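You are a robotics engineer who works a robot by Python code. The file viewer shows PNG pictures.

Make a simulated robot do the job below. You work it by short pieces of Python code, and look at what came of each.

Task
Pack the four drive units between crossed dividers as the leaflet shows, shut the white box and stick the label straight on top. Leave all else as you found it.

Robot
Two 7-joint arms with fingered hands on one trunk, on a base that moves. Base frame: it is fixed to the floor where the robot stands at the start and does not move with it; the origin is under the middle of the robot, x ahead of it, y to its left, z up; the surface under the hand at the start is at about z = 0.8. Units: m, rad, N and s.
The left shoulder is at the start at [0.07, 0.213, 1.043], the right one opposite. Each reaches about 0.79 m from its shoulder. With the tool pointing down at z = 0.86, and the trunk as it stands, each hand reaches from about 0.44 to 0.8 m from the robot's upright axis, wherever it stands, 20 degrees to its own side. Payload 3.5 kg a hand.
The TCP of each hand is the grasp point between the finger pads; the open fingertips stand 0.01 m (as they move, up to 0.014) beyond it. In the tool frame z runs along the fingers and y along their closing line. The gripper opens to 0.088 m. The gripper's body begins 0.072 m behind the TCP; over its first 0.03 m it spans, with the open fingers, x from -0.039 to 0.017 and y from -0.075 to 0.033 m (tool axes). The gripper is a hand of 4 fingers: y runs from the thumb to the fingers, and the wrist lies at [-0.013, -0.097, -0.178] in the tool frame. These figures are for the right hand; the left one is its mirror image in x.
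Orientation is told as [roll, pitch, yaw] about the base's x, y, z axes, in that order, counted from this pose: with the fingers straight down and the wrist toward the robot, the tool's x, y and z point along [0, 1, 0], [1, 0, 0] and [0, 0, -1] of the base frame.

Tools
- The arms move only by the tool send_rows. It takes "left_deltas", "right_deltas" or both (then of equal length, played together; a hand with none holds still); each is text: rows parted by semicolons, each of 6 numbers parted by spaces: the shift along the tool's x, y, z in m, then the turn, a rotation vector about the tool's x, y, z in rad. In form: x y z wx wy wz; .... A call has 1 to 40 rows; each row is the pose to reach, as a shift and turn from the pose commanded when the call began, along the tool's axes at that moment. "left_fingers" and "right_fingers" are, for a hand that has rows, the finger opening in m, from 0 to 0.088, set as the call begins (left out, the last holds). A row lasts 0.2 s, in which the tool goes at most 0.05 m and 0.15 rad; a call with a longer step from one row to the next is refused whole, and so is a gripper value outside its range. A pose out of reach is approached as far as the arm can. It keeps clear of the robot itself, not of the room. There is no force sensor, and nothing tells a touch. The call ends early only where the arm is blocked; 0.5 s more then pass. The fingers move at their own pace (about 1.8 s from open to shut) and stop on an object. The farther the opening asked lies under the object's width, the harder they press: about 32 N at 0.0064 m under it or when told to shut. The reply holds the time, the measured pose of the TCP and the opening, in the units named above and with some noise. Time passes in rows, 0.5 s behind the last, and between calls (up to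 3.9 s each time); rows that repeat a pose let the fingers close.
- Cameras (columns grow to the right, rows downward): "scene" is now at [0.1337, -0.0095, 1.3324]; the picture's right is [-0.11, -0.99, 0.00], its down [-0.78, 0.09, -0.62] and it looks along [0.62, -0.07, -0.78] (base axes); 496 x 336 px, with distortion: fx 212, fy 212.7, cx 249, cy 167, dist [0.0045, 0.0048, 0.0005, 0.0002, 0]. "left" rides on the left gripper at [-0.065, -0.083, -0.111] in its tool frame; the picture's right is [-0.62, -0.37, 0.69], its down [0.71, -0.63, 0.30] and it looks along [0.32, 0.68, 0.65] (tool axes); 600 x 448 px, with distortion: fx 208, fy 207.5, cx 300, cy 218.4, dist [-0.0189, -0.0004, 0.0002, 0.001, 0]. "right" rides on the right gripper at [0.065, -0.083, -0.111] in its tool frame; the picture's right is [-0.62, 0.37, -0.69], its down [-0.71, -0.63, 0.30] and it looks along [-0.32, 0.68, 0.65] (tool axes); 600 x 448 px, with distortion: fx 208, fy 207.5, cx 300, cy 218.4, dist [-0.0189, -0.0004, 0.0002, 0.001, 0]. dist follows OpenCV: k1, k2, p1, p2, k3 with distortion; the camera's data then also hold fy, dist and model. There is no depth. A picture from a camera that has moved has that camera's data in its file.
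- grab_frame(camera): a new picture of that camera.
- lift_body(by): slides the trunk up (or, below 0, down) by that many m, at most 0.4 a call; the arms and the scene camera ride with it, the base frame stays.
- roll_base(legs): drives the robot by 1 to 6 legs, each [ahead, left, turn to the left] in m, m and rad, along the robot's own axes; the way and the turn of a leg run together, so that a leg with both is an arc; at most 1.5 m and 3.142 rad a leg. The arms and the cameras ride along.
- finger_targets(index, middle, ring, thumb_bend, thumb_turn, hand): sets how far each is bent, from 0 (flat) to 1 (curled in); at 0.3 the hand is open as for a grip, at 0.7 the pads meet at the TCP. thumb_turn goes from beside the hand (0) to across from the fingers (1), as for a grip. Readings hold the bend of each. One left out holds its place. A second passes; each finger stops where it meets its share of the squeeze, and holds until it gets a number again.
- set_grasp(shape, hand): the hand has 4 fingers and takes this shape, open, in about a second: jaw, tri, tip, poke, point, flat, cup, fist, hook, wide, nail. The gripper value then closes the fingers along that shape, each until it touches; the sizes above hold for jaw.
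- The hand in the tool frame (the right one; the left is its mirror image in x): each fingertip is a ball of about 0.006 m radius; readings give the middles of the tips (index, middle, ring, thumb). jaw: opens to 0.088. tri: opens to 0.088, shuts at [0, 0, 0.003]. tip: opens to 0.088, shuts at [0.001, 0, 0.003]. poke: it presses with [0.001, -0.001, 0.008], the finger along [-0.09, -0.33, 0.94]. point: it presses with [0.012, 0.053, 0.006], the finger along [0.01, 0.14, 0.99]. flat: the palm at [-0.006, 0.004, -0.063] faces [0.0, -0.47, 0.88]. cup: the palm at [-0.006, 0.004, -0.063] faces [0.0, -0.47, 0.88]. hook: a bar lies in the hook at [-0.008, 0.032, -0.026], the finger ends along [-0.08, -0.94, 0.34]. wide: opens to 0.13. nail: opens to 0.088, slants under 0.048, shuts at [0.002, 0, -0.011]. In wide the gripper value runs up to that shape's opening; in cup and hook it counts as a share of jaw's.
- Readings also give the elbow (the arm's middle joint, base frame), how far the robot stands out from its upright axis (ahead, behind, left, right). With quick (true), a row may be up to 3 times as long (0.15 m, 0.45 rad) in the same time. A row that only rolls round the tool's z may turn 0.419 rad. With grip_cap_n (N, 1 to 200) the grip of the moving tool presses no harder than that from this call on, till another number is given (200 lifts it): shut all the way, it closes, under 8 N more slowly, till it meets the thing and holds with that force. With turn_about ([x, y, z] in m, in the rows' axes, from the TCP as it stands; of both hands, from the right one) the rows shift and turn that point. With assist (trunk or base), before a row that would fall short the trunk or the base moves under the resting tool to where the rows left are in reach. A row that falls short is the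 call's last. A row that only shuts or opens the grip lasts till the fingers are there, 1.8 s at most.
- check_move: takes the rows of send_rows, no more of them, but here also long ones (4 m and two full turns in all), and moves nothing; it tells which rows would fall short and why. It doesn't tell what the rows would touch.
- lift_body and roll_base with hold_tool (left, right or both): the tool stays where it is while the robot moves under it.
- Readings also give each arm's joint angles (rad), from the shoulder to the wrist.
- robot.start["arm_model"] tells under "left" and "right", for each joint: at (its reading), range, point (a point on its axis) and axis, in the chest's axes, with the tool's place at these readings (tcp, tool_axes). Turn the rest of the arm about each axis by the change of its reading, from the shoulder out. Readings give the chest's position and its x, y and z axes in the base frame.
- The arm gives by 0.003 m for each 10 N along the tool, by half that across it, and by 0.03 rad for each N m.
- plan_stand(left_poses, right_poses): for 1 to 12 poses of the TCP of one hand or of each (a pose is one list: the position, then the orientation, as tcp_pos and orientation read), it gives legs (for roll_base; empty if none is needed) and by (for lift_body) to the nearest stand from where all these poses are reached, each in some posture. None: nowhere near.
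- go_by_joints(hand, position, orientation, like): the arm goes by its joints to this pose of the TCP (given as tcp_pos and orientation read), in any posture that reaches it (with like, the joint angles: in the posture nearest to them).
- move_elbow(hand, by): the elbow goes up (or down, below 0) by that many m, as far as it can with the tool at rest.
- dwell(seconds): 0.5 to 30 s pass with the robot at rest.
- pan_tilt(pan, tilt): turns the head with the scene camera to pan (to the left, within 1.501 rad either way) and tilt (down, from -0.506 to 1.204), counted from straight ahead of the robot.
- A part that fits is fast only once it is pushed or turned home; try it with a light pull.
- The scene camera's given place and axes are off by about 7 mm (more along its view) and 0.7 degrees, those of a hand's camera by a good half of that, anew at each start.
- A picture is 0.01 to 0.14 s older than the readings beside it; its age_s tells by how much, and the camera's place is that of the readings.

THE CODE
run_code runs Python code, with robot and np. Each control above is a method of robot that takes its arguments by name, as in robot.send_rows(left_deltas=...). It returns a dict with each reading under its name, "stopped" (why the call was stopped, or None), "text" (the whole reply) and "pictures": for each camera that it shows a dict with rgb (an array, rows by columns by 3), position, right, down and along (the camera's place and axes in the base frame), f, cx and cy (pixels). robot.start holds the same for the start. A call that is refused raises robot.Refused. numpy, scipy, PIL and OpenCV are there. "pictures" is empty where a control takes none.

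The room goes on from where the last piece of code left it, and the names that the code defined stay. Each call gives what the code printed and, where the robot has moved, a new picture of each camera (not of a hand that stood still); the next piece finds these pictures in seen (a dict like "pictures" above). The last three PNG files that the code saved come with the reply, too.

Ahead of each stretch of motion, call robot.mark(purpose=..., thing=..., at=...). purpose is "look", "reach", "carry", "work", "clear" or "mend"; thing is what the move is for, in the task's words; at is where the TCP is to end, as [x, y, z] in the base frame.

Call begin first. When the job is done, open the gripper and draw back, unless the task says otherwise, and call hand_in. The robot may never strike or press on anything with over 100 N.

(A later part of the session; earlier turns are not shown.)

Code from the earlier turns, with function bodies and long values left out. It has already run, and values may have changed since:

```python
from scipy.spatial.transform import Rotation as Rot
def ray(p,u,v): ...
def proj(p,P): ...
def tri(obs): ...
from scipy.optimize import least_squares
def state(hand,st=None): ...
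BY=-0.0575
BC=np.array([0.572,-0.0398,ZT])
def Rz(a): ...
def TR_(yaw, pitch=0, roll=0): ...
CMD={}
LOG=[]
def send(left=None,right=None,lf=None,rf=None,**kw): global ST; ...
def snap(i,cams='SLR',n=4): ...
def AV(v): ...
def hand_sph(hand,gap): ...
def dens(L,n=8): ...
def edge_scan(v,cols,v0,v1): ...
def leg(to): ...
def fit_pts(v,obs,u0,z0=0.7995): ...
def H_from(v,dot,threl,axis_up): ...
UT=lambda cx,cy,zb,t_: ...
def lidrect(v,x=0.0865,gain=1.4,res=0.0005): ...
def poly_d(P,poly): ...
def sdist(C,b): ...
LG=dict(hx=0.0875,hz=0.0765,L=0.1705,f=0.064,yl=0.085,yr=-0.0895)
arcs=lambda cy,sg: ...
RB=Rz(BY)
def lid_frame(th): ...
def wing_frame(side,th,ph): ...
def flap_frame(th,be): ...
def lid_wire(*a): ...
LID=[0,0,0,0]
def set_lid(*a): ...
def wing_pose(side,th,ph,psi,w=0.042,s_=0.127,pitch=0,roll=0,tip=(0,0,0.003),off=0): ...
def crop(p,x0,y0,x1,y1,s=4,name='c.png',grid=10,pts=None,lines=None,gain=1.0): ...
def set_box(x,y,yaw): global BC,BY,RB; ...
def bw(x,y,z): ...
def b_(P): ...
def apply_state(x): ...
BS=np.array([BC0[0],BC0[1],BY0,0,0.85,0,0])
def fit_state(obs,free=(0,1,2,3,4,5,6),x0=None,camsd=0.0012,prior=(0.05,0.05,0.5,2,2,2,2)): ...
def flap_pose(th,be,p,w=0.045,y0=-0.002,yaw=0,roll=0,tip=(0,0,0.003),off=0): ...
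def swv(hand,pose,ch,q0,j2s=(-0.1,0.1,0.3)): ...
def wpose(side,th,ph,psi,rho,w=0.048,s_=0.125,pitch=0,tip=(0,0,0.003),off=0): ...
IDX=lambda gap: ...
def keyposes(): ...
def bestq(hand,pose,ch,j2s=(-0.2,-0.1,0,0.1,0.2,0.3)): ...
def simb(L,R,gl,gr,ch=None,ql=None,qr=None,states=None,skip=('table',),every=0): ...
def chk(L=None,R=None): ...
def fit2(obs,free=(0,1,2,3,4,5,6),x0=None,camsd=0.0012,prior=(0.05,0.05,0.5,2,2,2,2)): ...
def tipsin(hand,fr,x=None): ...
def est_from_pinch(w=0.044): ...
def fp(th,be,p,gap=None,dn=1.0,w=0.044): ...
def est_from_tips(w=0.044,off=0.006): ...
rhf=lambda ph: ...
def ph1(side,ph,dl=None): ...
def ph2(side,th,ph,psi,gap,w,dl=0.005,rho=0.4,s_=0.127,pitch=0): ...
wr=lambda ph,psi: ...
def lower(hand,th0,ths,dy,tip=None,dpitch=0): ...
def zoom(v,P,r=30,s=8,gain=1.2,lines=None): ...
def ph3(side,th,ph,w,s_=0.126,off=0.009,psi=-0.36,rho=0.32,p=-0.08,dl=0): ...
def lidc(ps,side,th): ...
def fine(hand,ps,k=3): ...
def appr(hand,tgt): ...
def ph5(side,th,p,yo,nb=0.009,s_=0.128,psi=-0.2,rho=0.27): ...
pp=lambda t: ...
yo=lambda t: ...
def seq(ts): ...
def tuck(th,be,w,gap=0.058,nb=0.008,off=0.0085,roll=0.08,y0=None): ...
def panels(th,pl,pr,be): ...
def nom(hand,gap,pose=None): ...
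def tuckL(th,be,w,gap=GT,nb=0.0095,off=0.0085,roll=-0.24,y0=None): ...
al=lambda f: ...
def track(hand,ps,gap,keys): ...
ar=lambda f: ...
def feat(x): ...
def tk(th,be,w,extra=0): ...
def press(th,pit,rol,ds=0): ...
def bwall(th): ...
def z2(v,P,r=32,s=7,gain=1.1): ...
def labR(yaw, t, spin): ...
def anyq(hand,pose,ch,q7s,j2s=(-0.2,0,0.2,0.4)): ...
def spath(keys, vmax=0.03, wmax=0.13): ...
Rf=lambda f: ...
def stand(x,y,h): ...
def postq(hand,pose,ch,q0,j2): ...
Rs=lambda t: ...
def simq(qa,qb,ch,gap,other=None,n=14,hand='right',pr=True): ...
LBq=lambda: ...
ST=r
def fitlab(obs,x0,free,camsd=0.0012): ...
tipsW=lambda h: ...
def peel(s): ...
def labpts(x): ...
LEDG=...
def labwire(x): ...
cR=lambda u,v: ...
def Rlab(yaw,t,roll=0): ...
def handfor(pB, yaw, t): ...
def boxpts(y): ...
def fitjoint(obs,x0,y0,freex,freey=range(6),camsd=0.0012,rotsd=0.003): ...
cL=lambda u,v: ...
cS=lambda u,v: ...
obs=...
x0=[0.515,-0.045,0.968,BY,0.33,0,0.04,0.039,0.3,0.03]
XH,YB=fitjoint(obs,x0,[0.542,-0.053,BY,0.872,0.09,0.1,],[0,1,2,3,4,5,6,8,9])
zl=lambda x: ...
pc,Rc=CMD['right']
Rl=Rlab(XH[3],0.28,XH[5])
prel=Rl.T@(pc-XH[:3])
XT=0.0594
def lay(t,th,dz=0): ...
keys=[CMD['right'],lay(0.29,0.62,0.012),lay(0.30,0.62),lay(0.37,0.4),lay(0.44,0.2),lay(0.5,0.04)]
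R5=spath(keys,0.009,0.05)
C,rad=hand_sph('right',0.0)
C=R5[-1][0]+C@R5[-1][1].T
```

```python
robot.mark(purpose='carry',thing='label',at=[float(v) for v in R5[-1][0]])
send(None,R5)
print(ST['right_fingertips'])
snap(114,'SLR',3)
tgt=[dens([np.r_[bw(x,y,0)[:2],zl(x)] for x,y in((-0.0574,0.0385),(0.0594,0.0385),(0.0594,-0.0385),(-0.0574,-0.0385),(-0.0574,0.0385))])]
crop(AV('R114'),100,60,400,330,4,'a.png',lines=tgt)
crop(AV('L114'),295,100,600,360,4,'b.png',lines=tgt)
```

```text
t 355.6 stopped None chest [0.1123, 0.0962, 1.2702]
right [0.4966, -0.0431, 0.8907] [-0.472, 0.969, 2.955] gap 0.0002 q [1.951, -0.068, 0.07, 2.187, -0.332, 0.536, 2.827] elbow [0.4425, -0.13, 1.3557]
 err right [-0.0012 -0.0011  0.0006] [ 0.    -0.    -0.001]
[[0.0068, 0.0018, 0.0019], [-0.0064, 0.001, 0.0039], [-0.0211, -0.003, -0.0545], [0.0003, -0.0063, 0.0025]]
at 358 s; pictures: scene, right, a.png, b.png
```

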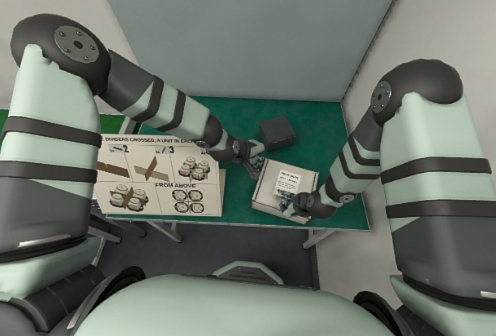

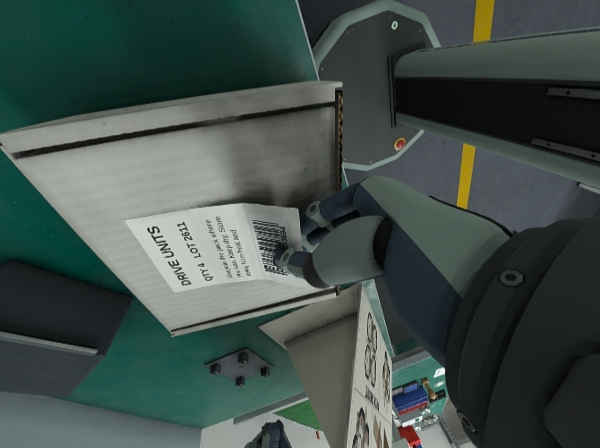

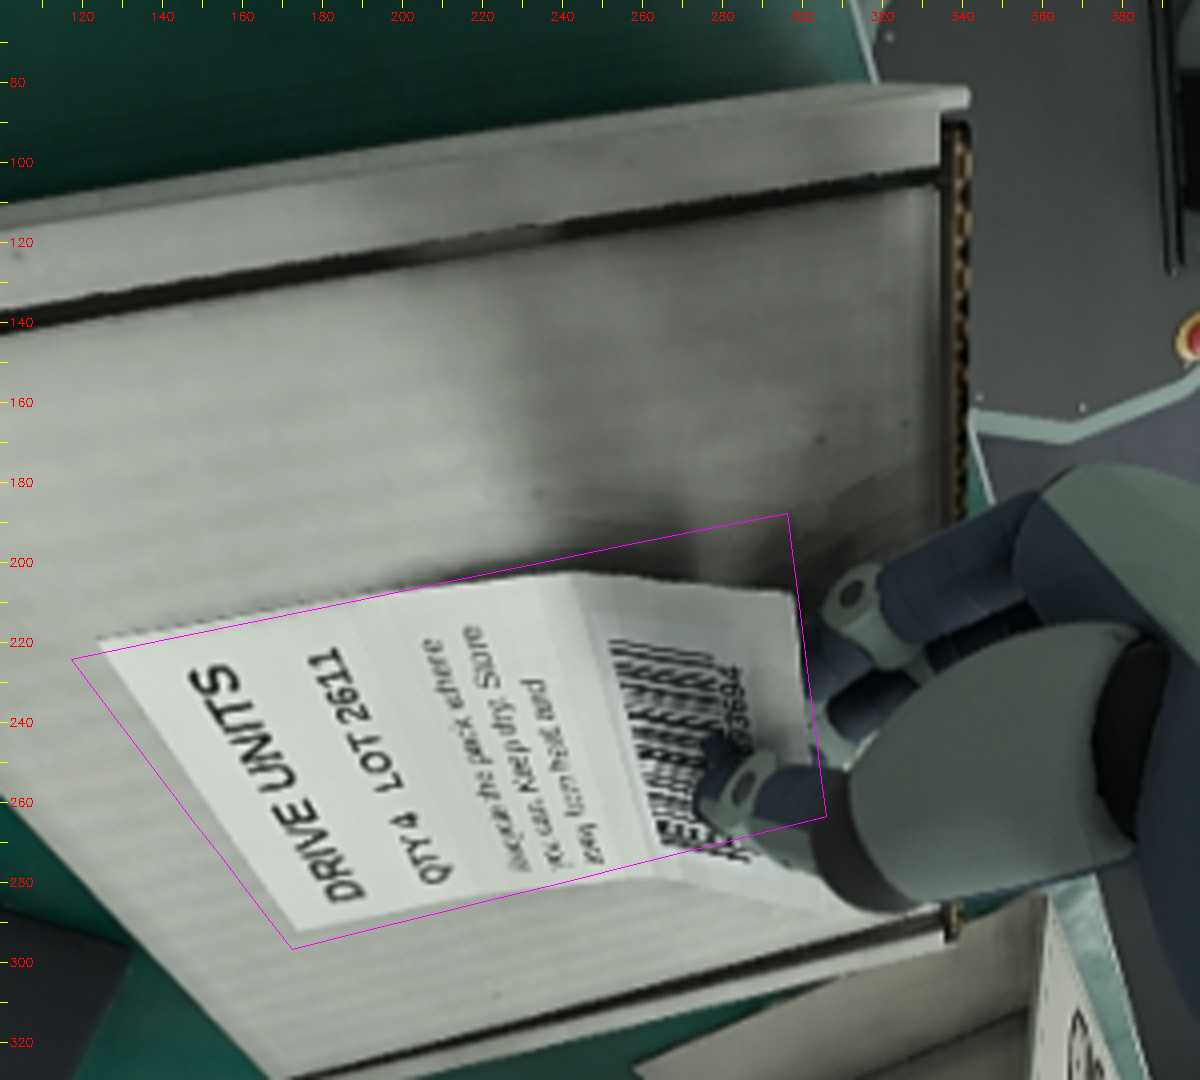

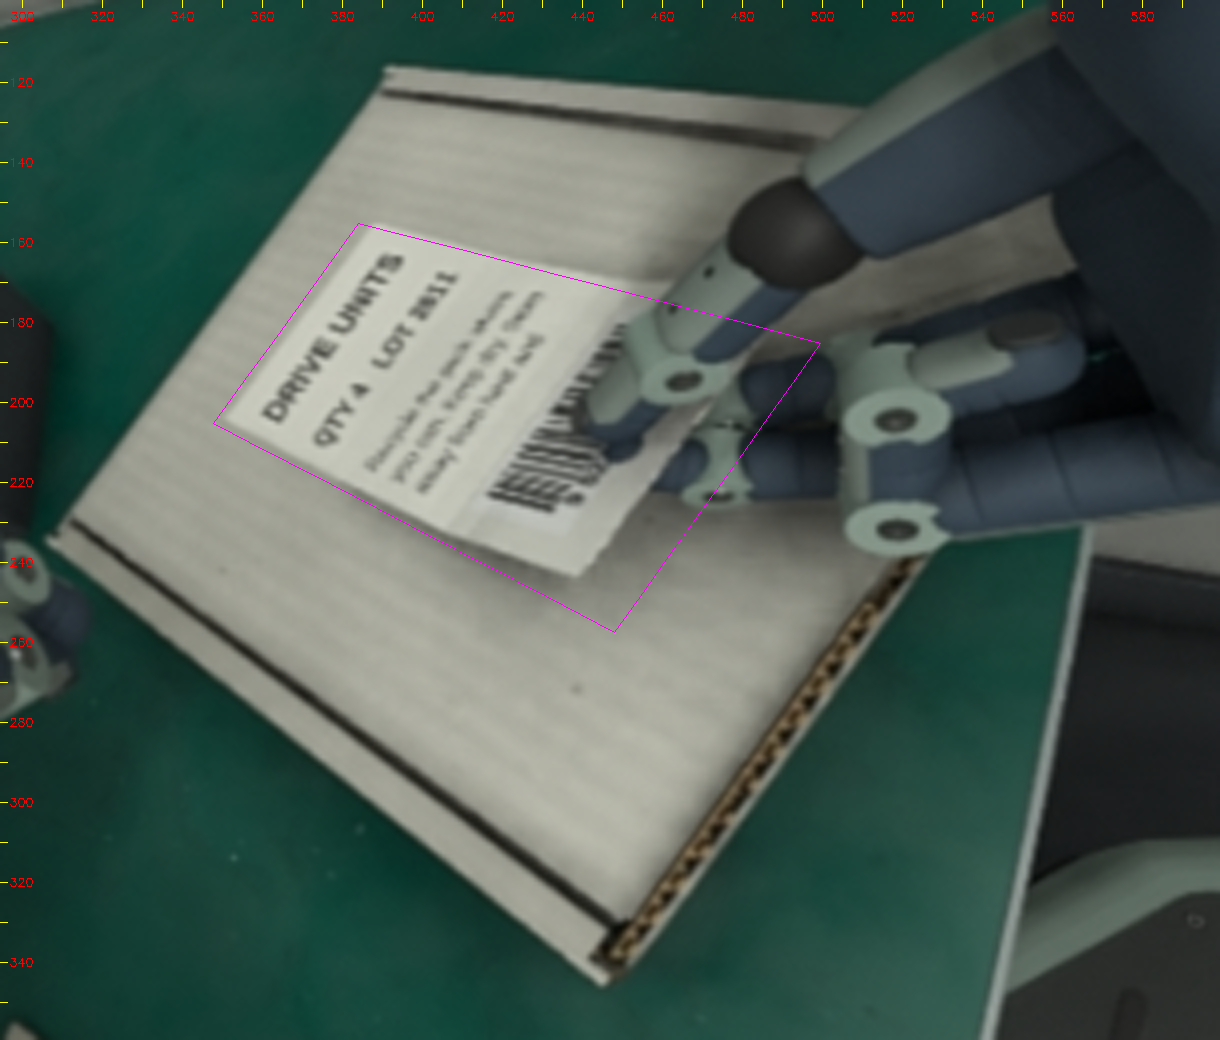

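```python
crop(AV('R114'),0,110,200,345,5,'a.png')
crop(AV('L114'),340,140,470,255,9,'b.png')
crop(AV('S114'),240,150,330,230,12,'c.png')
```

```text
at 358 s; pictures: a.png, b.png, c.png
```

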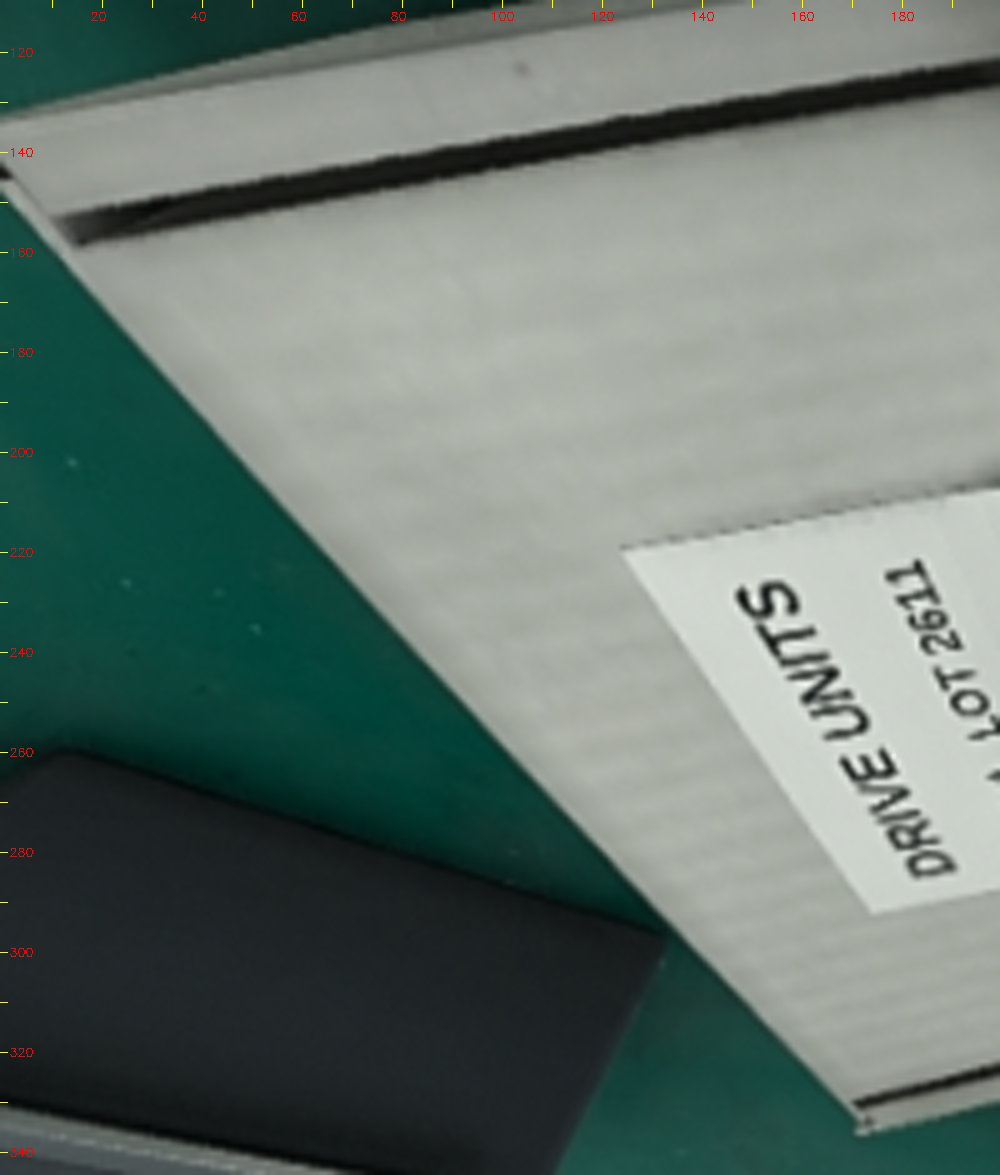

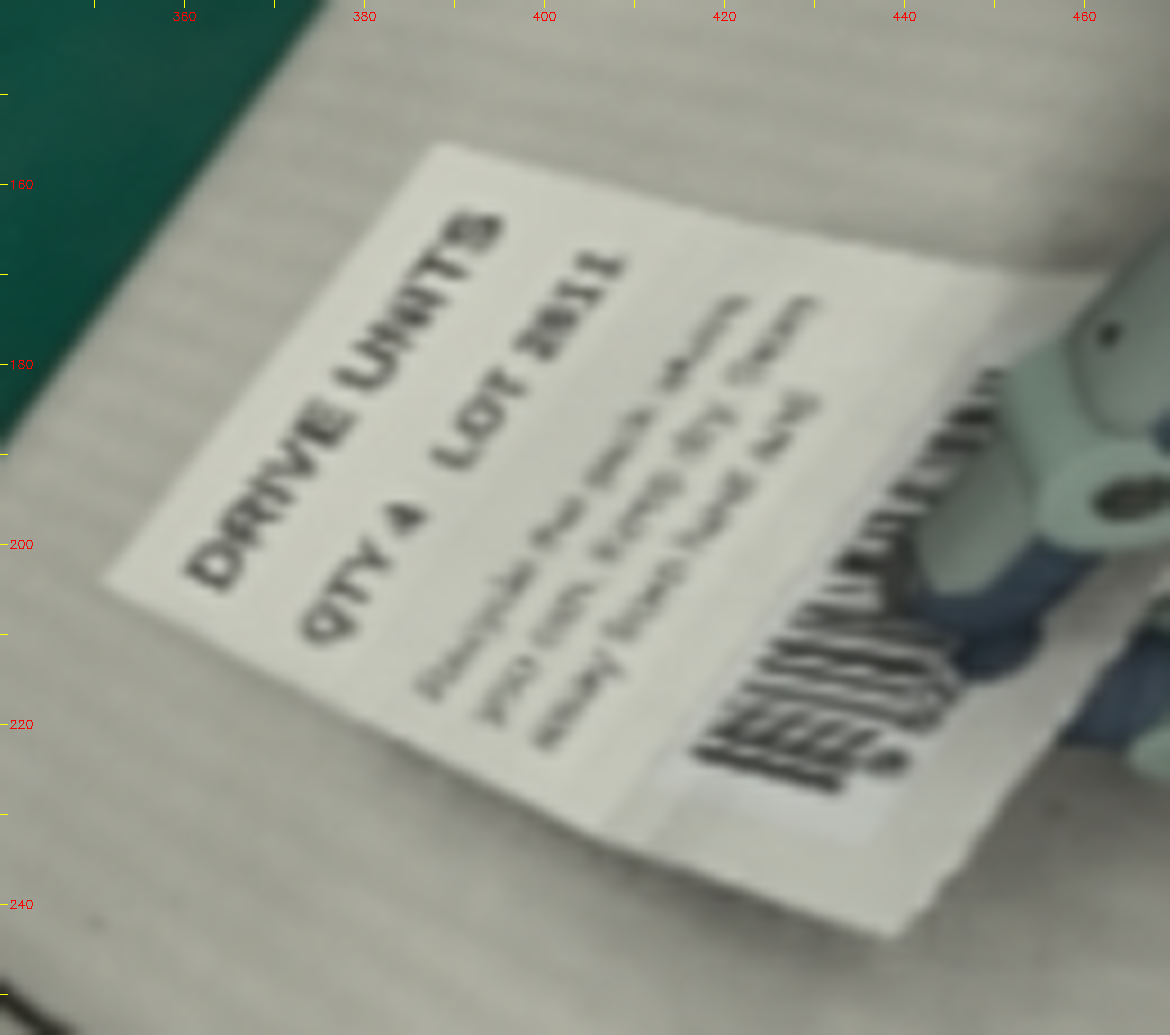

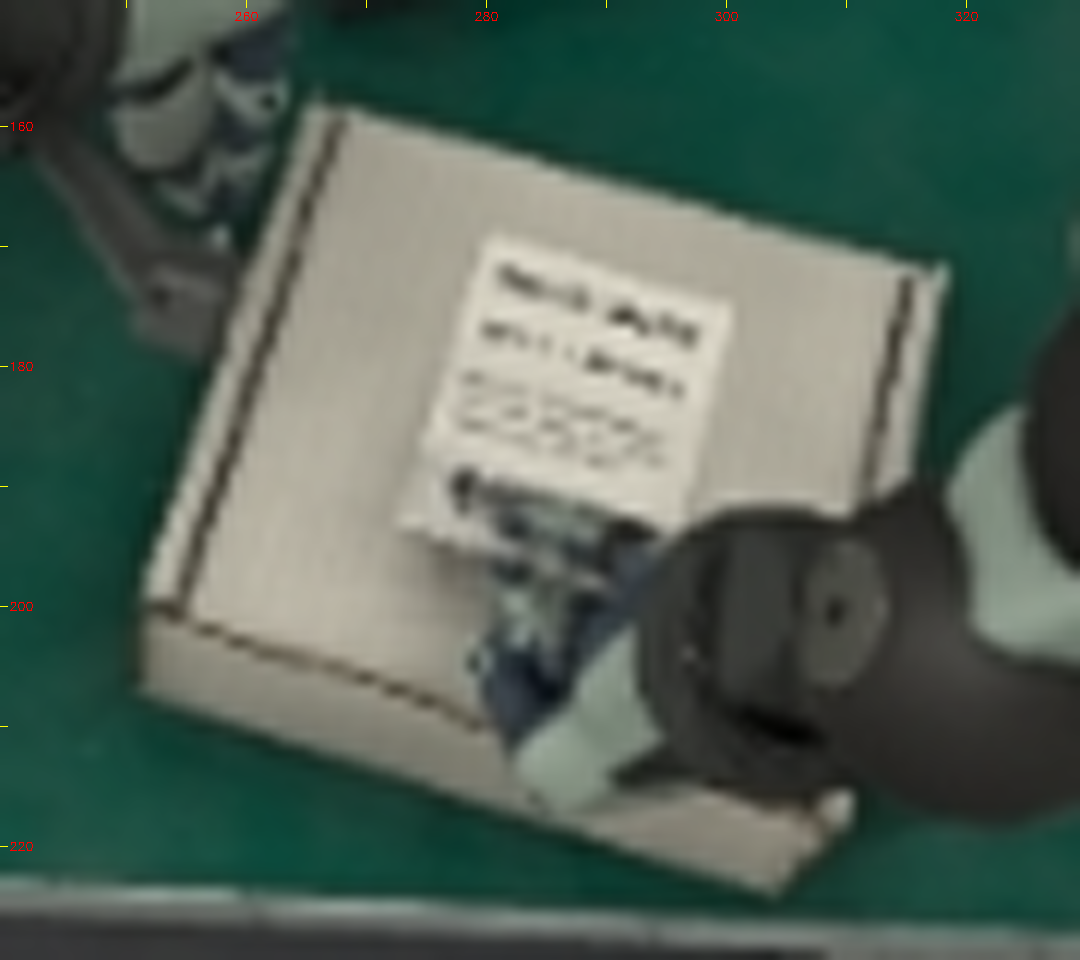

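```python
cA=lambda u,v:(u/5-0.5,v/5+109.5);cB=lambda u,v:(u/4+99.5,v/4+59.5);cL=lambda u,v:(u/9+339.5,v/9+139.5);cM=lambda u,v:(u/4+294.5,v/4+99.5)
obs={'R114':{'TR':cA(620,548),'TL':cA(874,914),'BR':cB(795,593),'eR1':[cB(680,580)],'eL1':[cB(760,897)],'eR2':[cB(500,577)],'eL2':[cB(560,884)],'eR3':[cA(850,510)],'eL3':[cB(380,914)],'BLo':cA(859,1136),'FRo':cB(971,88)},
     'L114':{'TR':cL(437,140),'TL':cL(98,580),'BL':cL(893,940),'eL1':[cL(750,893)],'eL2':[cL(500,790)],'eL3':[cL(250,660)],'eR2':[cL(880,250)],'eR3':[cL(600,183)],'BLo':cM(44,540),'FLo':cM(603,988),'BRo':cM(388,65)},
     'S114':{'TL':cS(490,230),'TR':cS(735,302),'BL':cS(397,526),'BLo':cS(315,88),'BRo':cS(948,263),'FRo':cS(851,832)}}
x0=[0.487,-0.039,0.894,BY,0.5,0,0.0384,0.039,-0.4,-0.08]
XH,YB2=fitjoint(obs,x0,YB,[0,1,2,3,4,5,6,8,9],[0,1,2,3])
F=labpts(XH);print({k:(Rz(-YB2[2])@(v-np.r_[YB2[:2],0])).round(4).tolist() for k,v in F.items()})
print('angle deg',np.degrees(XH[3]-YB2[2]))
```

```text
label [ 0.4896 -0.0388  0.8944 -0.344   0.5297  0.008   0.0405  0.039  -0.4475 -0.0793] sd [0.0009 0.0014 0.0011 0.0042 0.0302 0.0061 0.0036 0.0464 0.0682]
box [ 0.5404 -0.055  -0.3245  0.8702  0.0906  0.1002] sd [0.0009 0.0014 0.0026 0.001 ]
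  R114 [ 0.0002  0.0018 -0.0004  0.      0.0008 -0.0009] {'TR': [0.2, -0.0], 'TL': [-0.3, 0.1], 'BR': [-0.1, 0.1], 'eR1': [0.1], 'eL1': [-0.2], 'eR2': [-0.1], 'eL2': [-0.0], 'eR3': [-0.1], 'eL3': [0.2], 'BLo': [0.1, 0.1], 'FRo': [-0.0, -0.1]}
  L114 [-0.0003 -0.0009  0.0003 -0.0008  0.0001 -0.0005] {'TR': [-0.2, 0.0], 'TL': [0.1, 0.2], 'BL': [0.1, 0.2], 'eL1': [-0.1], 'eL2': [0.1], 'eL3': [0.2], 'eR2': [-0.4], 'eR3': [-0.1], 'BLo': [0.1, -0.2], 'FLo': [-0.1, -0.0], 'BRo': [-0.1, 0.1]}
  S114 [ 0.0001 -0.0003  0.0001 -0.0018 -0.0009  0.0008] {'TL': [-0.0, -0.1], 'TR': [0.3, 0.3], 'BL': [-0.0, -0.5], 'BLo': [-0.3, 0.1], 'BRo': [0.2, 0.2], 'FRo': [-0.2, -0.0]}
{'BL': [-0.0524, 0.0376, 0.8946], 'BR': [-0.0542, -0.0394, 0.8941], 'KL': [-0.0175, 0.0369, 0.8742], 'KR': [-0.0193, -0.04, 0.8736], 'ML': [0.0214, 0.036, 0.871], 'MR': [0.0196, -0.0409, 0.8704], 'TL': [0.0587, 0.0352, 0.8709], 'TR': [0.0569, -0.0418, 0.8703]}
angle deg -1.1176665072544703
at 358 s; pictures: none, as the robot has not moved
```

```python
BS[0],BS[1],BS[2]=0.540,-0.0553,-0.3245;apply_state(BS)
def Lp(x,y,dz,ryaw,pitch=0,roll=0,zs=0.8718):
    p=bw(x,y,0);p[2]=zs+0.009+dz;return (p,TR_(BY+ryaw,pitch,roll))
for ryaw,pit,rol,g in((-0.3,0,-0.15,0),(-0.6,0,0,0),(-1.0,0,0,0.0),(-1.3,0,0,0.03),(-1.57,0,0,0.04),(-1.57,0,0.0,0.0)):
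    print('---',ryaw,pit,rol,g)
    P=Lp(0.04,-0.003,0,ryaw,pit,rol)
    Lpth=spath([CMD['left'],Lp(0.04,0.0,0.03,ryaw,pit,rol),P],0.03,0.14)
    simb(Lpth,[CMD['right']],g,0.0,skip=('table','label','lid','uRL','uRR','uFL','uFR','divA','divB','flap','bfront','wingL','wingR','bleft','bback','bright'))
```

```text
--- -0.3 0 -0.15 0
left {'leaflet': (0.0589, 37, 0), 'bar': (0.1196, 14, 7), 'disp': (0.132, 14, 7), 'rack': (0.248, 7, 0), 'wall': (0.2768, 6, 7)} margin 0.24
right {'wall': (0.145, 58, 7), 'leaflet': (0.1952, 7, 7), 'bar': (0.2134, 21, 0), 'disp': (0.2253, 21, 7), 'rack': (0.3204, 7, 7)} margin 0.18
hands (0.003, (45, 37), 7) elbow y -0.166 [ 1.67 -0.16  0.73  1.44  0.33  0.34 -0.42] [ 1.93  0.06  0.17  2.17 -0.2   0.51  2.77]
--- -0.6 0 0 0
left {'leaflet': (0.0592, 37, 0), 'bar': (0.1303, 14, 7), 'disp': (0.1427, 14, 7), 'rack': (0.2482, 7, 0), 'wall': (0.2654, 6, 7)} margin 0.21
right {'wall': (0.145, 58, 7), 'leaflet': (0.1952, 7, 7), 'bar': (0.2134, 21, 0), 'disp': (0.2253, 21, 7), 'rack': (0.3204, 7, 7)} margin 0.18
hands (0.004, (45, 37), 7) elbow y -0.166 [ 1.69 -0.19  0.69  1.42  0.26  0.25 -0.73] [ 1.93  0.06  0.17  2.17 -0.2   0.51  2.77]
--- -1.0 0 0 0.0
left {'leaflet': (0.0556, 37, 0), 'bar': (0.1366, 14, 8), 'disp': (0.1491, 14, 8), 'rack': (0.2465, 7, 0), 'wall': (0.2636, 6, 8)} margin 0.24
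right {'wall': (0.1417, 58, 8), 'leaflet': (0.1952, 7, 8), 'bar': (0.2134, 21, 0), 'disp': (0.2253, 21, 8), 'rack': (0.3204, 7, 8)} margin 0.18
hands (0.042, (45, 36), 8) elbow y -0.169 [ 1.68 -0.16  0.6   1.31  0.02 -0.05 -1.09] [ 1.93  0.07  0.18  2.17 -0.19  0.51  2.77]
--- -1.3 0 0 0.03
left {'leaflet': (0.0535, 37, 0), 'bar': (0.1379, 23, 10), 'disp': (0.1502, 36, 10), 'rack': (0.2462, 7, 0), 'wall': (0.2493, 10, 10)} margin 0.22
right {'wall': (0.1353, 58, 10), 'leaflet': (0.1952, 7, 10), 'bar': (0.2134, 21, 0), 'disp': (0.2253, 21, 10), 'rack': (0.3204, 7, 10)} margin 0.18
hands (0.062, (23, 21), 10) elbow y -0.176 [ 1.64 -0.18  0.56  1.16 -0.09 -0.33 -1.31] [ 1.92  0.1   0.2   2.17 -0.16  0.51  2.76]
--- -1.57 0 0 0.04
left {'leaflet': (0.0523, 37, 0), 'bar': (0.1287, 23, 12), 'disp': (0.1412, 23, 12), 'wall': (0.2456, 10, 12), 'rack': (0.246, 7, 0)} margin 0.18
right {'wall': (0.1294, 58, 12), 'leaflet': (0.1952, 7, 12), 'bar': (0.2134, 21, 0), 'disp': (0.2253, 21, 12), 'rack': (0.3204, 7, 12)} margin 0.18
hands (0.068, (0, 21), 11) elbow y -0.182 [ 1.58 -0.22  0.52  0.97 -0.16 -0.6  -1.48] [ 1.92  0.12  0.22  2.17 -0.14  0.51  2.75]
--- -1.57 0 0.0 0.0
left {'leaflet': (0.0523, 37, 0), 'bar': (0.134, 36, 12), 'disp': (0.1443, 36, 12), 'rack': (0.2444, 7, 0), 'wall': (0.2576, 14, 12)} margin 0.18
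right {'wall': (0.1294, 58, 12), 'leaflet': (0.1952, 7, 12), 'bar': (0.2134, 21, 0), 'disp': (0.2253, 21, 12), 'rack': (0.3204, 7, 12)} margin 0.18
hands (0.063, (1, 21), 12) elbow y -0.182 [ 1.58 -0.22  0.52  0.97 -0.16 -0.6  -1.48] [ 1.92  0.12  0.22  2.17 -0.14  0.51  2.75]
at 358 s; pictures: none, as the robot has not moved
```

```python
RY_,PIT=-1.55,-0.025
Lpth=spath([CMD['left'],Lp(0.04,0.03,0.045,-1.1,PIT),Lp(0.039,-0.003,0.016,RY_,PIT)],0.03,0.14)
Lpth+=[Lp(0.039,-0.003,dz,RY_,PIT) for dz in (0.008,0.003,0.0,-0.0025,-0.0025)]
print(len(Lpth))
simb(Lpth,[CMD['right']],0.042,0.0,skip=('table','label','uRL','uRR','uFL','uFR','divA','divB'))
if chk(Lpth,None).startswith('every'):
    robot.mark(purpose='work',thing='label',at=[float(v) for v in Lpth[-1][0]])
    send(Lpth,None,lf=0.042)
    print([np.r_[b_(T)[:2],T[2]-0.006].round(4).tolist() for T in tipsW('left')],ST['left_fingertips'])
    snap(115,'SLR',3)
    crop(AV('R115'),0,60,400,360,3,'a.png',lines=tgt)
    crop(AV('L115'),0,0,600,448,2,'b.png',grid=20)
```

```text
16
left {'lid': (-0.0059, 21, 15), 'bback': (0.0315, 7, 15), 'wingR': (0.0461, 2, 15), 'bright': (0.0481, 2, 15), 'wingL': (0.0494, 23, 14)} margin 0.20
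right {'lid': (0.0036, 0, 0), 'bfront': (0.0131, 10, 15), 'flap': (0.0144, 10, 0), 'bright': (0.0484, 6, 0), 'wingR': (0.0509, 6, 0)} margin 0.18
hands (0.068, (5, 23), 15) elbow y -0.190 [ 1.57 -0.19  0.55  0.98 -0.15 -0.58 -1.5 ] [ 1.91  0.15  0.24  2.17 -0.11  0.51  2.74]
every row is in reach
left fingertips at the last pose, as now bent (base frame): [[0.569, -0.068, 0.875], [0.583, -0.074, 0.876], [0.597, -0.072, 0.933], [0.578, -0.067, 0.876]]
t 363.8 stopped None chest [0.1118, 0.0963, 1.2687]
left [0.5756, -0.0719, 0.8834] [0.001, -0.02, -1.876] gap 0.0415 q [1.611, -0.23, 0.445, 1.009, -0.265, -0.553, -1.384] elbow [0.474, 0.1929, 1.2568]
 err left [-0.0004 -0.0013  0.0051] [ 0.004 -0.002 -0.001]
[[0.031, -0.032, 0.8746], [0.0465, -0.0315, 0.8752], [0.0597, 0.0032, 0.9229], [0.0371, 0.0232, 0.8741]] [[-0.0086, 0.0274, 0.0033], [0.0069, 0.0272, 0.0028], [0.0209, -0.0063, -0.0456], [-0.0014, -0.0277, 0.0027]]
at 364 s; pictures: scene, left, a.png, b.png
```

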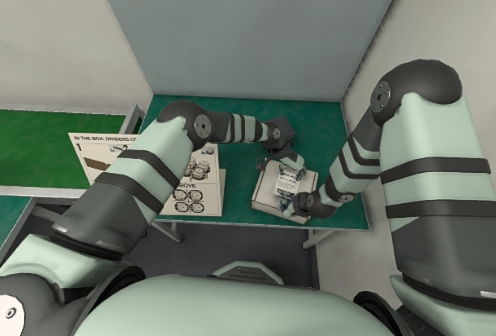

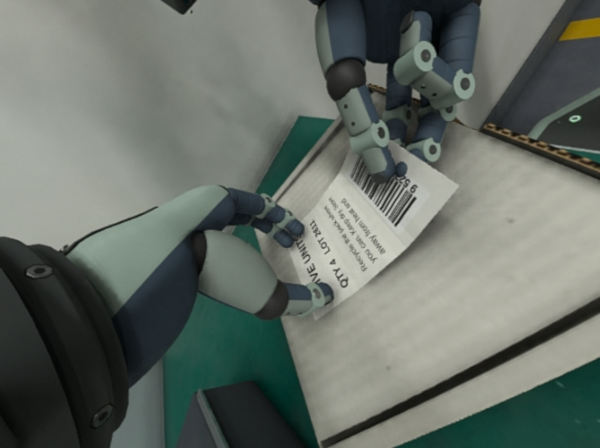

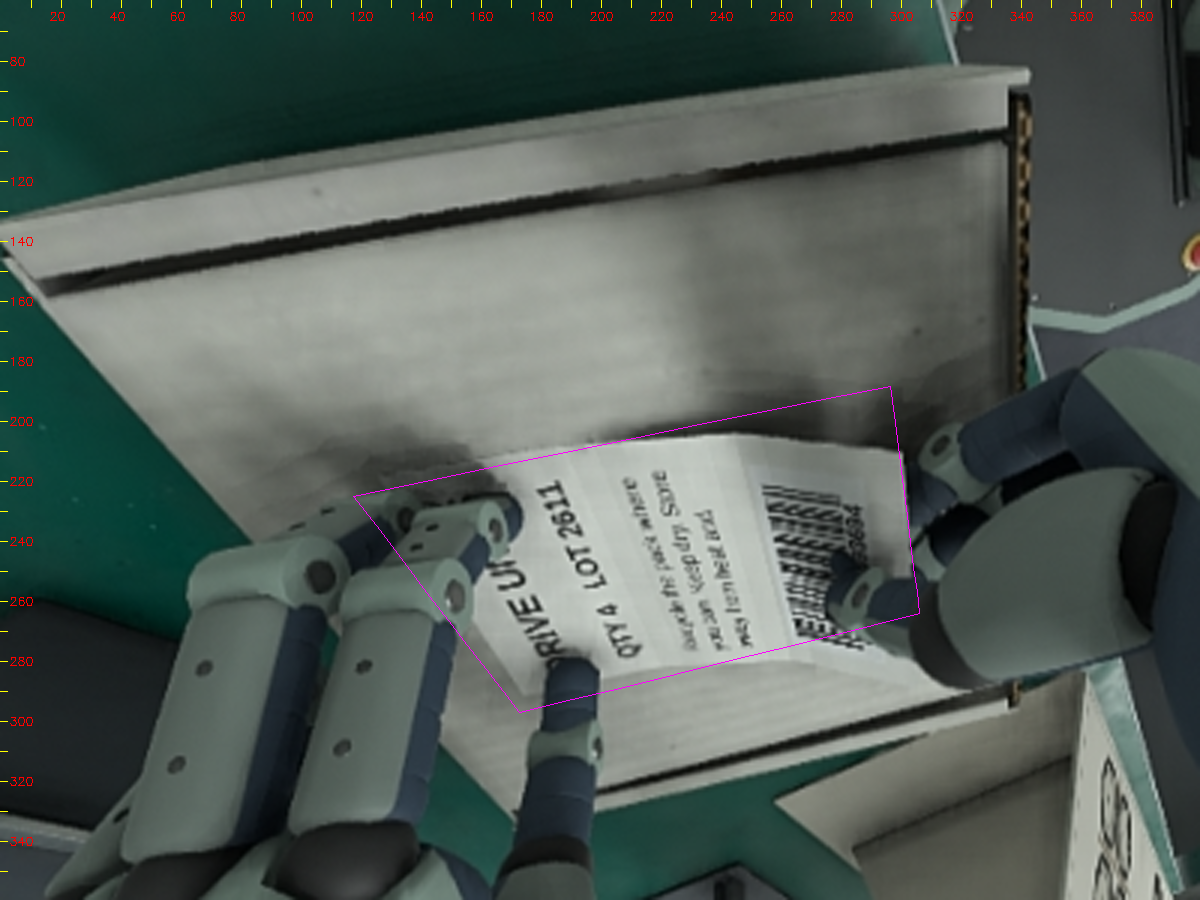

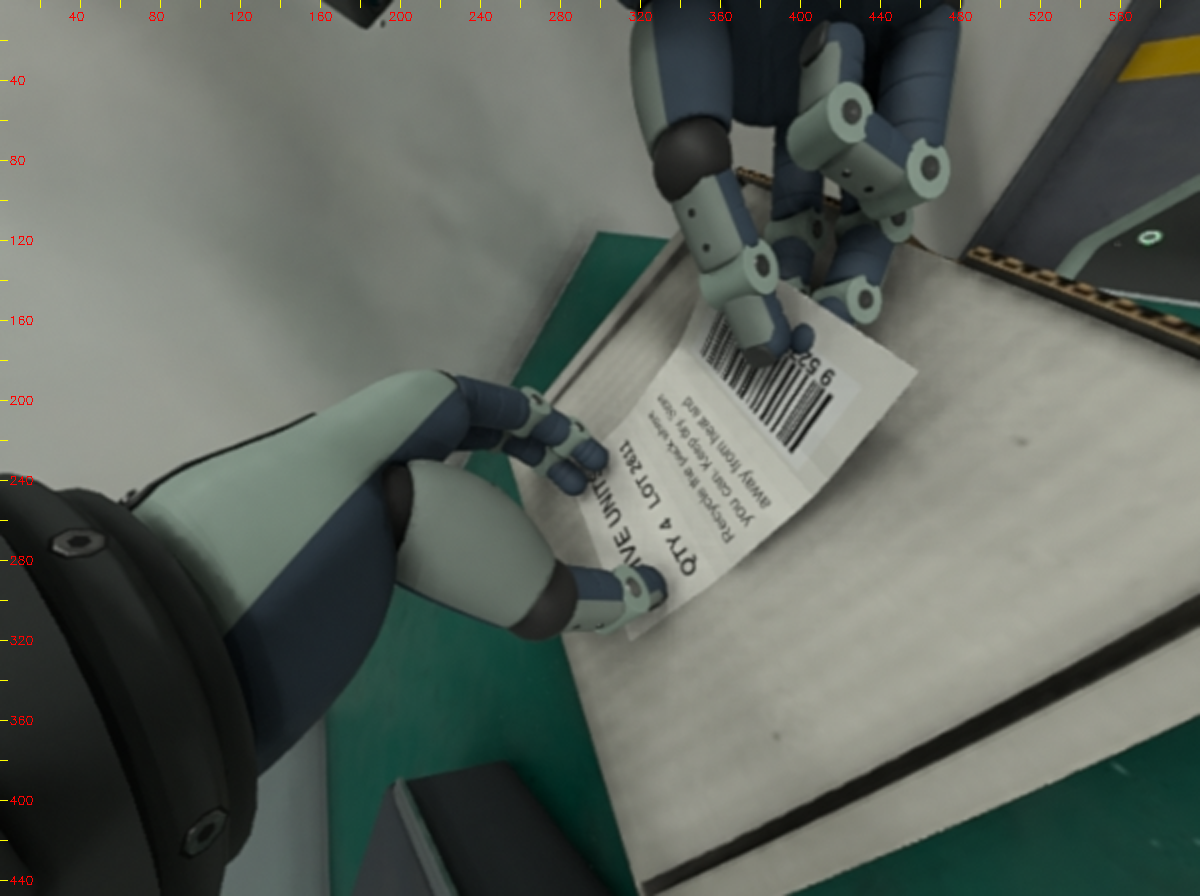

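```python
exB=RB[:,0];eyB=RB[:,1];pc,Rc=CMD['right'];up=np.array([0,0,1.0])
Rend=Rc
R6=[(pc+up*0.003,Rc),(pc+up*0.005-exB*0.003,Rc)]
R6+=spath([R6[-1],(pc+up*0.006-exB*0.018,Rc),(pc+up*0.010-exB*0.034-eyB*0.004,Rc),(pc+up*0.03-exB*0.048-eyB*0.03,Rc),(pc+up*0.05-exB*0.05-eyB*0.075,Rc)],0.018,0.1)
print(len(R6))
SK=('table','label','uRL','uRR','uFL','uFR','divA','divB')
ql,qr=simb([CMD['left']],R6,0.042,0.007,skip=SK)
simb([Lp(x,-0.003,0.003,RY_,PIT) for x in(0.039,0.02,0,-0.02,-0.04)],[R6[-1]],0.042,0.05,ql=ql,qr=qr,skip=SK)
t=chk(None,R6)
```

```text
11
left {'lid': (-0.0059, 21, 10), 'bback': (0.0315, 7, 10), 'wingR': (0.0461, 2, 10), 'bright': (0.0481, 2, 10), 'wingL': (0.0494, 23, 0)} margin 0.18
right {'lid': (0.0038, 0, 0), 'bfront': (0.0091, 3, 2), 'flap': (0.0111, 3, 2), 'bright': (0.0501, 6, 0), 'wingR': (0.0526, 6, 0)} margin 0.01
hands (0.065, (6, 23), 0) elbow y -0.239 [ 1.57 -0.19  0.55  0.99 -0.15 -0.58 -1.5 ] [ 2.09  0.3  -0.05  2.51 -0.39  0.58  2.38]
left {'lid': (-0.0004, 21, 0), 'bback': (0.0326, 7, 0), 'flap': (0.0346, 0, 4), 'bfront': (0.0362, 0, 4), 'wingR': (0.0481, 1, 0)} margin 0.22
right {'bfront': (0.0389, 0, 4), 'bright': (0.0401, 0, 4), 'lid': (0.0409, 0, 0), 'flap': (0.0423, 0, 4), 'wingR': (0.0479, 0, 4)} margin 0.01
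hands (0.043, (6, 21), 4) elbow y -0.239 [ 1.72 -0.09  0.59  1.48 -0.1  -0.27 -1.55] [ 2.09  0.3  -0.05  2.51 -0.39  0.58  2.38]
every row is in reach
right fingertips at the last pose, as now bent (base frame): [[0.428, -0.102, 0.936], [0.427, -0.086, 0.94], [0.38, -0.095, 0.976], [0.432, -0.096, 0.946]]
at 364 s; pictures: scene
```

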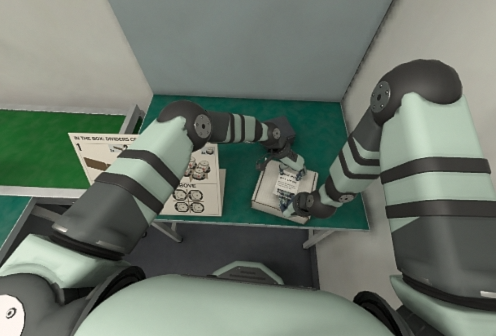

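```python
def tilt(a): return Rot.from_rotvec(eyB*a).as_matrix()@Rc
for bk,rt,u_,a in((0.04,0.08,0.025,0.15),(0.035,0.085,0.025,0.25),(0.045,0.075,0.022,0.25)):
    R6=[(pc+up*0.003,Rc),(pc+up*0.005-exB*0.003,Rc)]
    R6+=spath([R6[-1],(pc+up*0.006-exB*0.018,Rc),(pc+up*0.009-exB*0.033-eyB*0.005,tilt(a*0.15)),(pc+up*u_*0.75-exB*bk-eyB*0.035,tilt(a*0.6)),(pc+up*u_-exB*bk-eyB*rt,tilt(a))],0.018,0.1)
    print('--',len(R6))
    ql,qr=simb([CMD['left']],R6,0.042,0.007,skip=SK)
    simb([Lp(x,-0.003,0.003,RY_,PIT) for x in(0.039,0.02,0,-0.02,-0.04)],[R6[-1]],0.042,0.007,ql=ql,qr=qr,skip=SK)
```

```text
-- 10
left {'lid': (-0.0059, 21, 9), 'bback': (0.0315, 7, 9), 'wingR': (0.0461, 2, 9), 'bright': (0.0481, 2, 9), 'wingL': (0.0494, 23, 0)} margin 0.18
right {'lid': (0.0038, 0, 0), 'bfront': (0.009, 3, 2), 'flap': (0.0111, 3, 2), 'bright': (0.0285, 0, 9), 'wingR': (0.0319, 0, 9)} margin 0.15
hands (0.065, (6, 23), 0) elbow y -0.229 [ 1.57 -0.2   0.54  0.99 -0.16 -0.58 -1.49] [ 2.07  0.26 -0.08  2.36 -0.37  0.33  2.51]
left {'lid': (-0.0004, 21, 0), 'bback': (0.0326, 7, 0), 'flap': (0.0346, 0, 4), 'bfront': (0.0362, 0, 4), 'wingR': (0.0481, 1, 0)} margin 0.21
right {'lid': (0.0274, 0, 4), 'bfront': (0.0277, 0, 4), 'bright': (0.0285, 0, 4), 'flap': (0.0303, 0, 4), 'wingR': (0.0319, 0, 0)} margin 0.15
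hands (0.034, (3, 21), 4) elbow y -0.229 [ 1.72 -0.1   0.58  1.48 -0.11 -0.27 -1.54] [ 2.07  0.26 -0.08  2.36 -0.37  0.33  2.51]
-- 10
left {'lid': (-0.0059, 21, 9), 'bback': (0.0315, 7, 9), 'wingR': (0.0461, 2, 9), 'bright': (0.0481, 2, 9), 'wingL': (0.0494, 23, 0)} margin 0.18
right {'lid': (0.0038, 0, 0), 'bfront': (0.009, 3, 2), 'flap': (0.0111, 3, 2), 'bright': (0.0281, 0, 9), 'wingR': (0.0309, 0, 9)} margin 0.18
hands (0.065, (6, 23), 0) elbow y -0.230 [ 1.57 -0.2   0.54  0.99 -0.16 -0.58 -1.49] [ 2.1   0.27 -0.09  2.3  -0.35  0.15  2.58]
left {'lid': (-0.0004, 21, 0), 'bback': (0.0326, 7, 0), 'flap': (0.0346, 0, 4), 'bfront': (0.0362, 0, 4), 'wingR': (0.0481, 1, 0)} margin 0.21
right {'lid': (0.0274, 0, 0), 'bfront': (0.0281, 0, 4), 'bright': (0.0281, 0, 4), 'flap': (0.0307, 0, 4), 'wingR': (0.0309, 0, 4)} margin 0.21
hands (0.035, (3, 21), 4) elbow y -0.230 [ 1.72 -0.1   0.58  1.48 -0.11 -0.27 -1.54] [ 2.1   0.27 -0.09  2.3  -0.35  0.15  2.58]
-- 10
left {'lid': (-0.0059, 21, 9), 'bback': (0.0315, 7, 9), 'wingR': (0.0461, 2, 9), 'bright': (0.0481, 2, 9), 'wingL': (0.0494, 23, 0)} margin 0.18
right {'lid': (0.0038, 0, 0), 'bfront': (0.0091, 3, 2), 'flap': (0.0111, 3, 2), 'bright': (0.0276, 0, 9), 'wingR': (0.0327, 0, 9)} margin 0.18
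hands (0.065, (6, 23), 0) elbow y -0.224 [ 1.57 -0.2   0.54  0.99 -0.16 -0.58 -1.49] [ 2.08  0.25 -0.06  2.32 -0.34  0.2   2.6 ]
left {'lid': (-0.0004, 21, 0), 'bback': (0.0326, 7, 0), 'flap': (0.0346, 0, 4), 'bfront': (0.0362, 0, 4), 'wingR': (0.0481, 1, 0)} margin 0.21
right {'bfront': (0.0253, 0, 0), 'lid': (0.026, 0, 4), 'bright': (0.0276, 0, 0), 'flap': (0.0283, 0, 4), 'wingR': (0.0327, 0, 0)} margin 0.19
hands (0.034, (3, 21), 4) elbow y -0.224 [ 1.72 -0.1   0.58  1.48 -0.11 -0.27 -1.54] [ 2.08  0.25 -0.06  2.32 -0.34  0.2   2.6 ]
at 364 s; pictures: none, as the robot has not moved
```

```python
bk,rt,u_,a=0.042,0.085,0.027,0.25
R6=[(pc+up*0.003,Rc),(pc+up*0.005-exB*0.003,Rc)]
R6+=spath([R6[-1],(pc+up*0.006-exB*0.018,Rc),(pc+up*0.009-exB*0.033-eyB*0.005,tilt(a*0.15)),(pc+up*u_*0.75-exB*bk-eyB*0.035,tilt(a*0.6)),(pc+up*u_-exB*bk-eyB*rt,tilt(a))],0.018,0.1)
if chk(None,R6).startswith('every'):
    robot.mark(purpose='clear',thing='label',at=[float(v) for v in R6[-1][0]])
    send(None,R6,rf=0.007)
    print([np.r_[b_(T)[:2],T[2]-0.006].round(4).tolist() for T in tipsW('left')],state('left')[0]-CMD['left'][0])
    snap(116,'SLR',3)
    crop(AV('R116'),0,0,600,448,2,'a.png',grid=20)
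    crop(AV('L116'),220,70,600,448,3,'b.png',grid=20)
```

```text
every row is in reach
right fingertips at the last pose, as now bent (base frame): [[0.432, -0.114, 0.912], [0.432, -0.098, 0.918], [0.394, -0.11, 0.963], [0.437, -0.108, 0.921]]
t 367.2 stopped None chest [0.1098, 0.0949, 1.2686]
right [0.4312, -0.1095, 0.9173] [-0.518, 0.726, 2.918] gap 0.008 q [2.091, 0.176, -0.162, 2.335, -0.469, 0.19, 2.587] elbow [0.4128, -0.2061, 1.3864]
 err right [ 0.0003 -0.0004  0.0002] [-0.    -0.005 -0.003]
[[0.0311, -0.033, 0.874], [0.0466, -0.0325, 0.8745], [0.0599, 0.0022, 0.9223], [0.0388, 0.0222, 0.8742]] [-0.0006 -0.0023  0.0045]
at 367 s; pictures: scene, right, a.png, b.png
```

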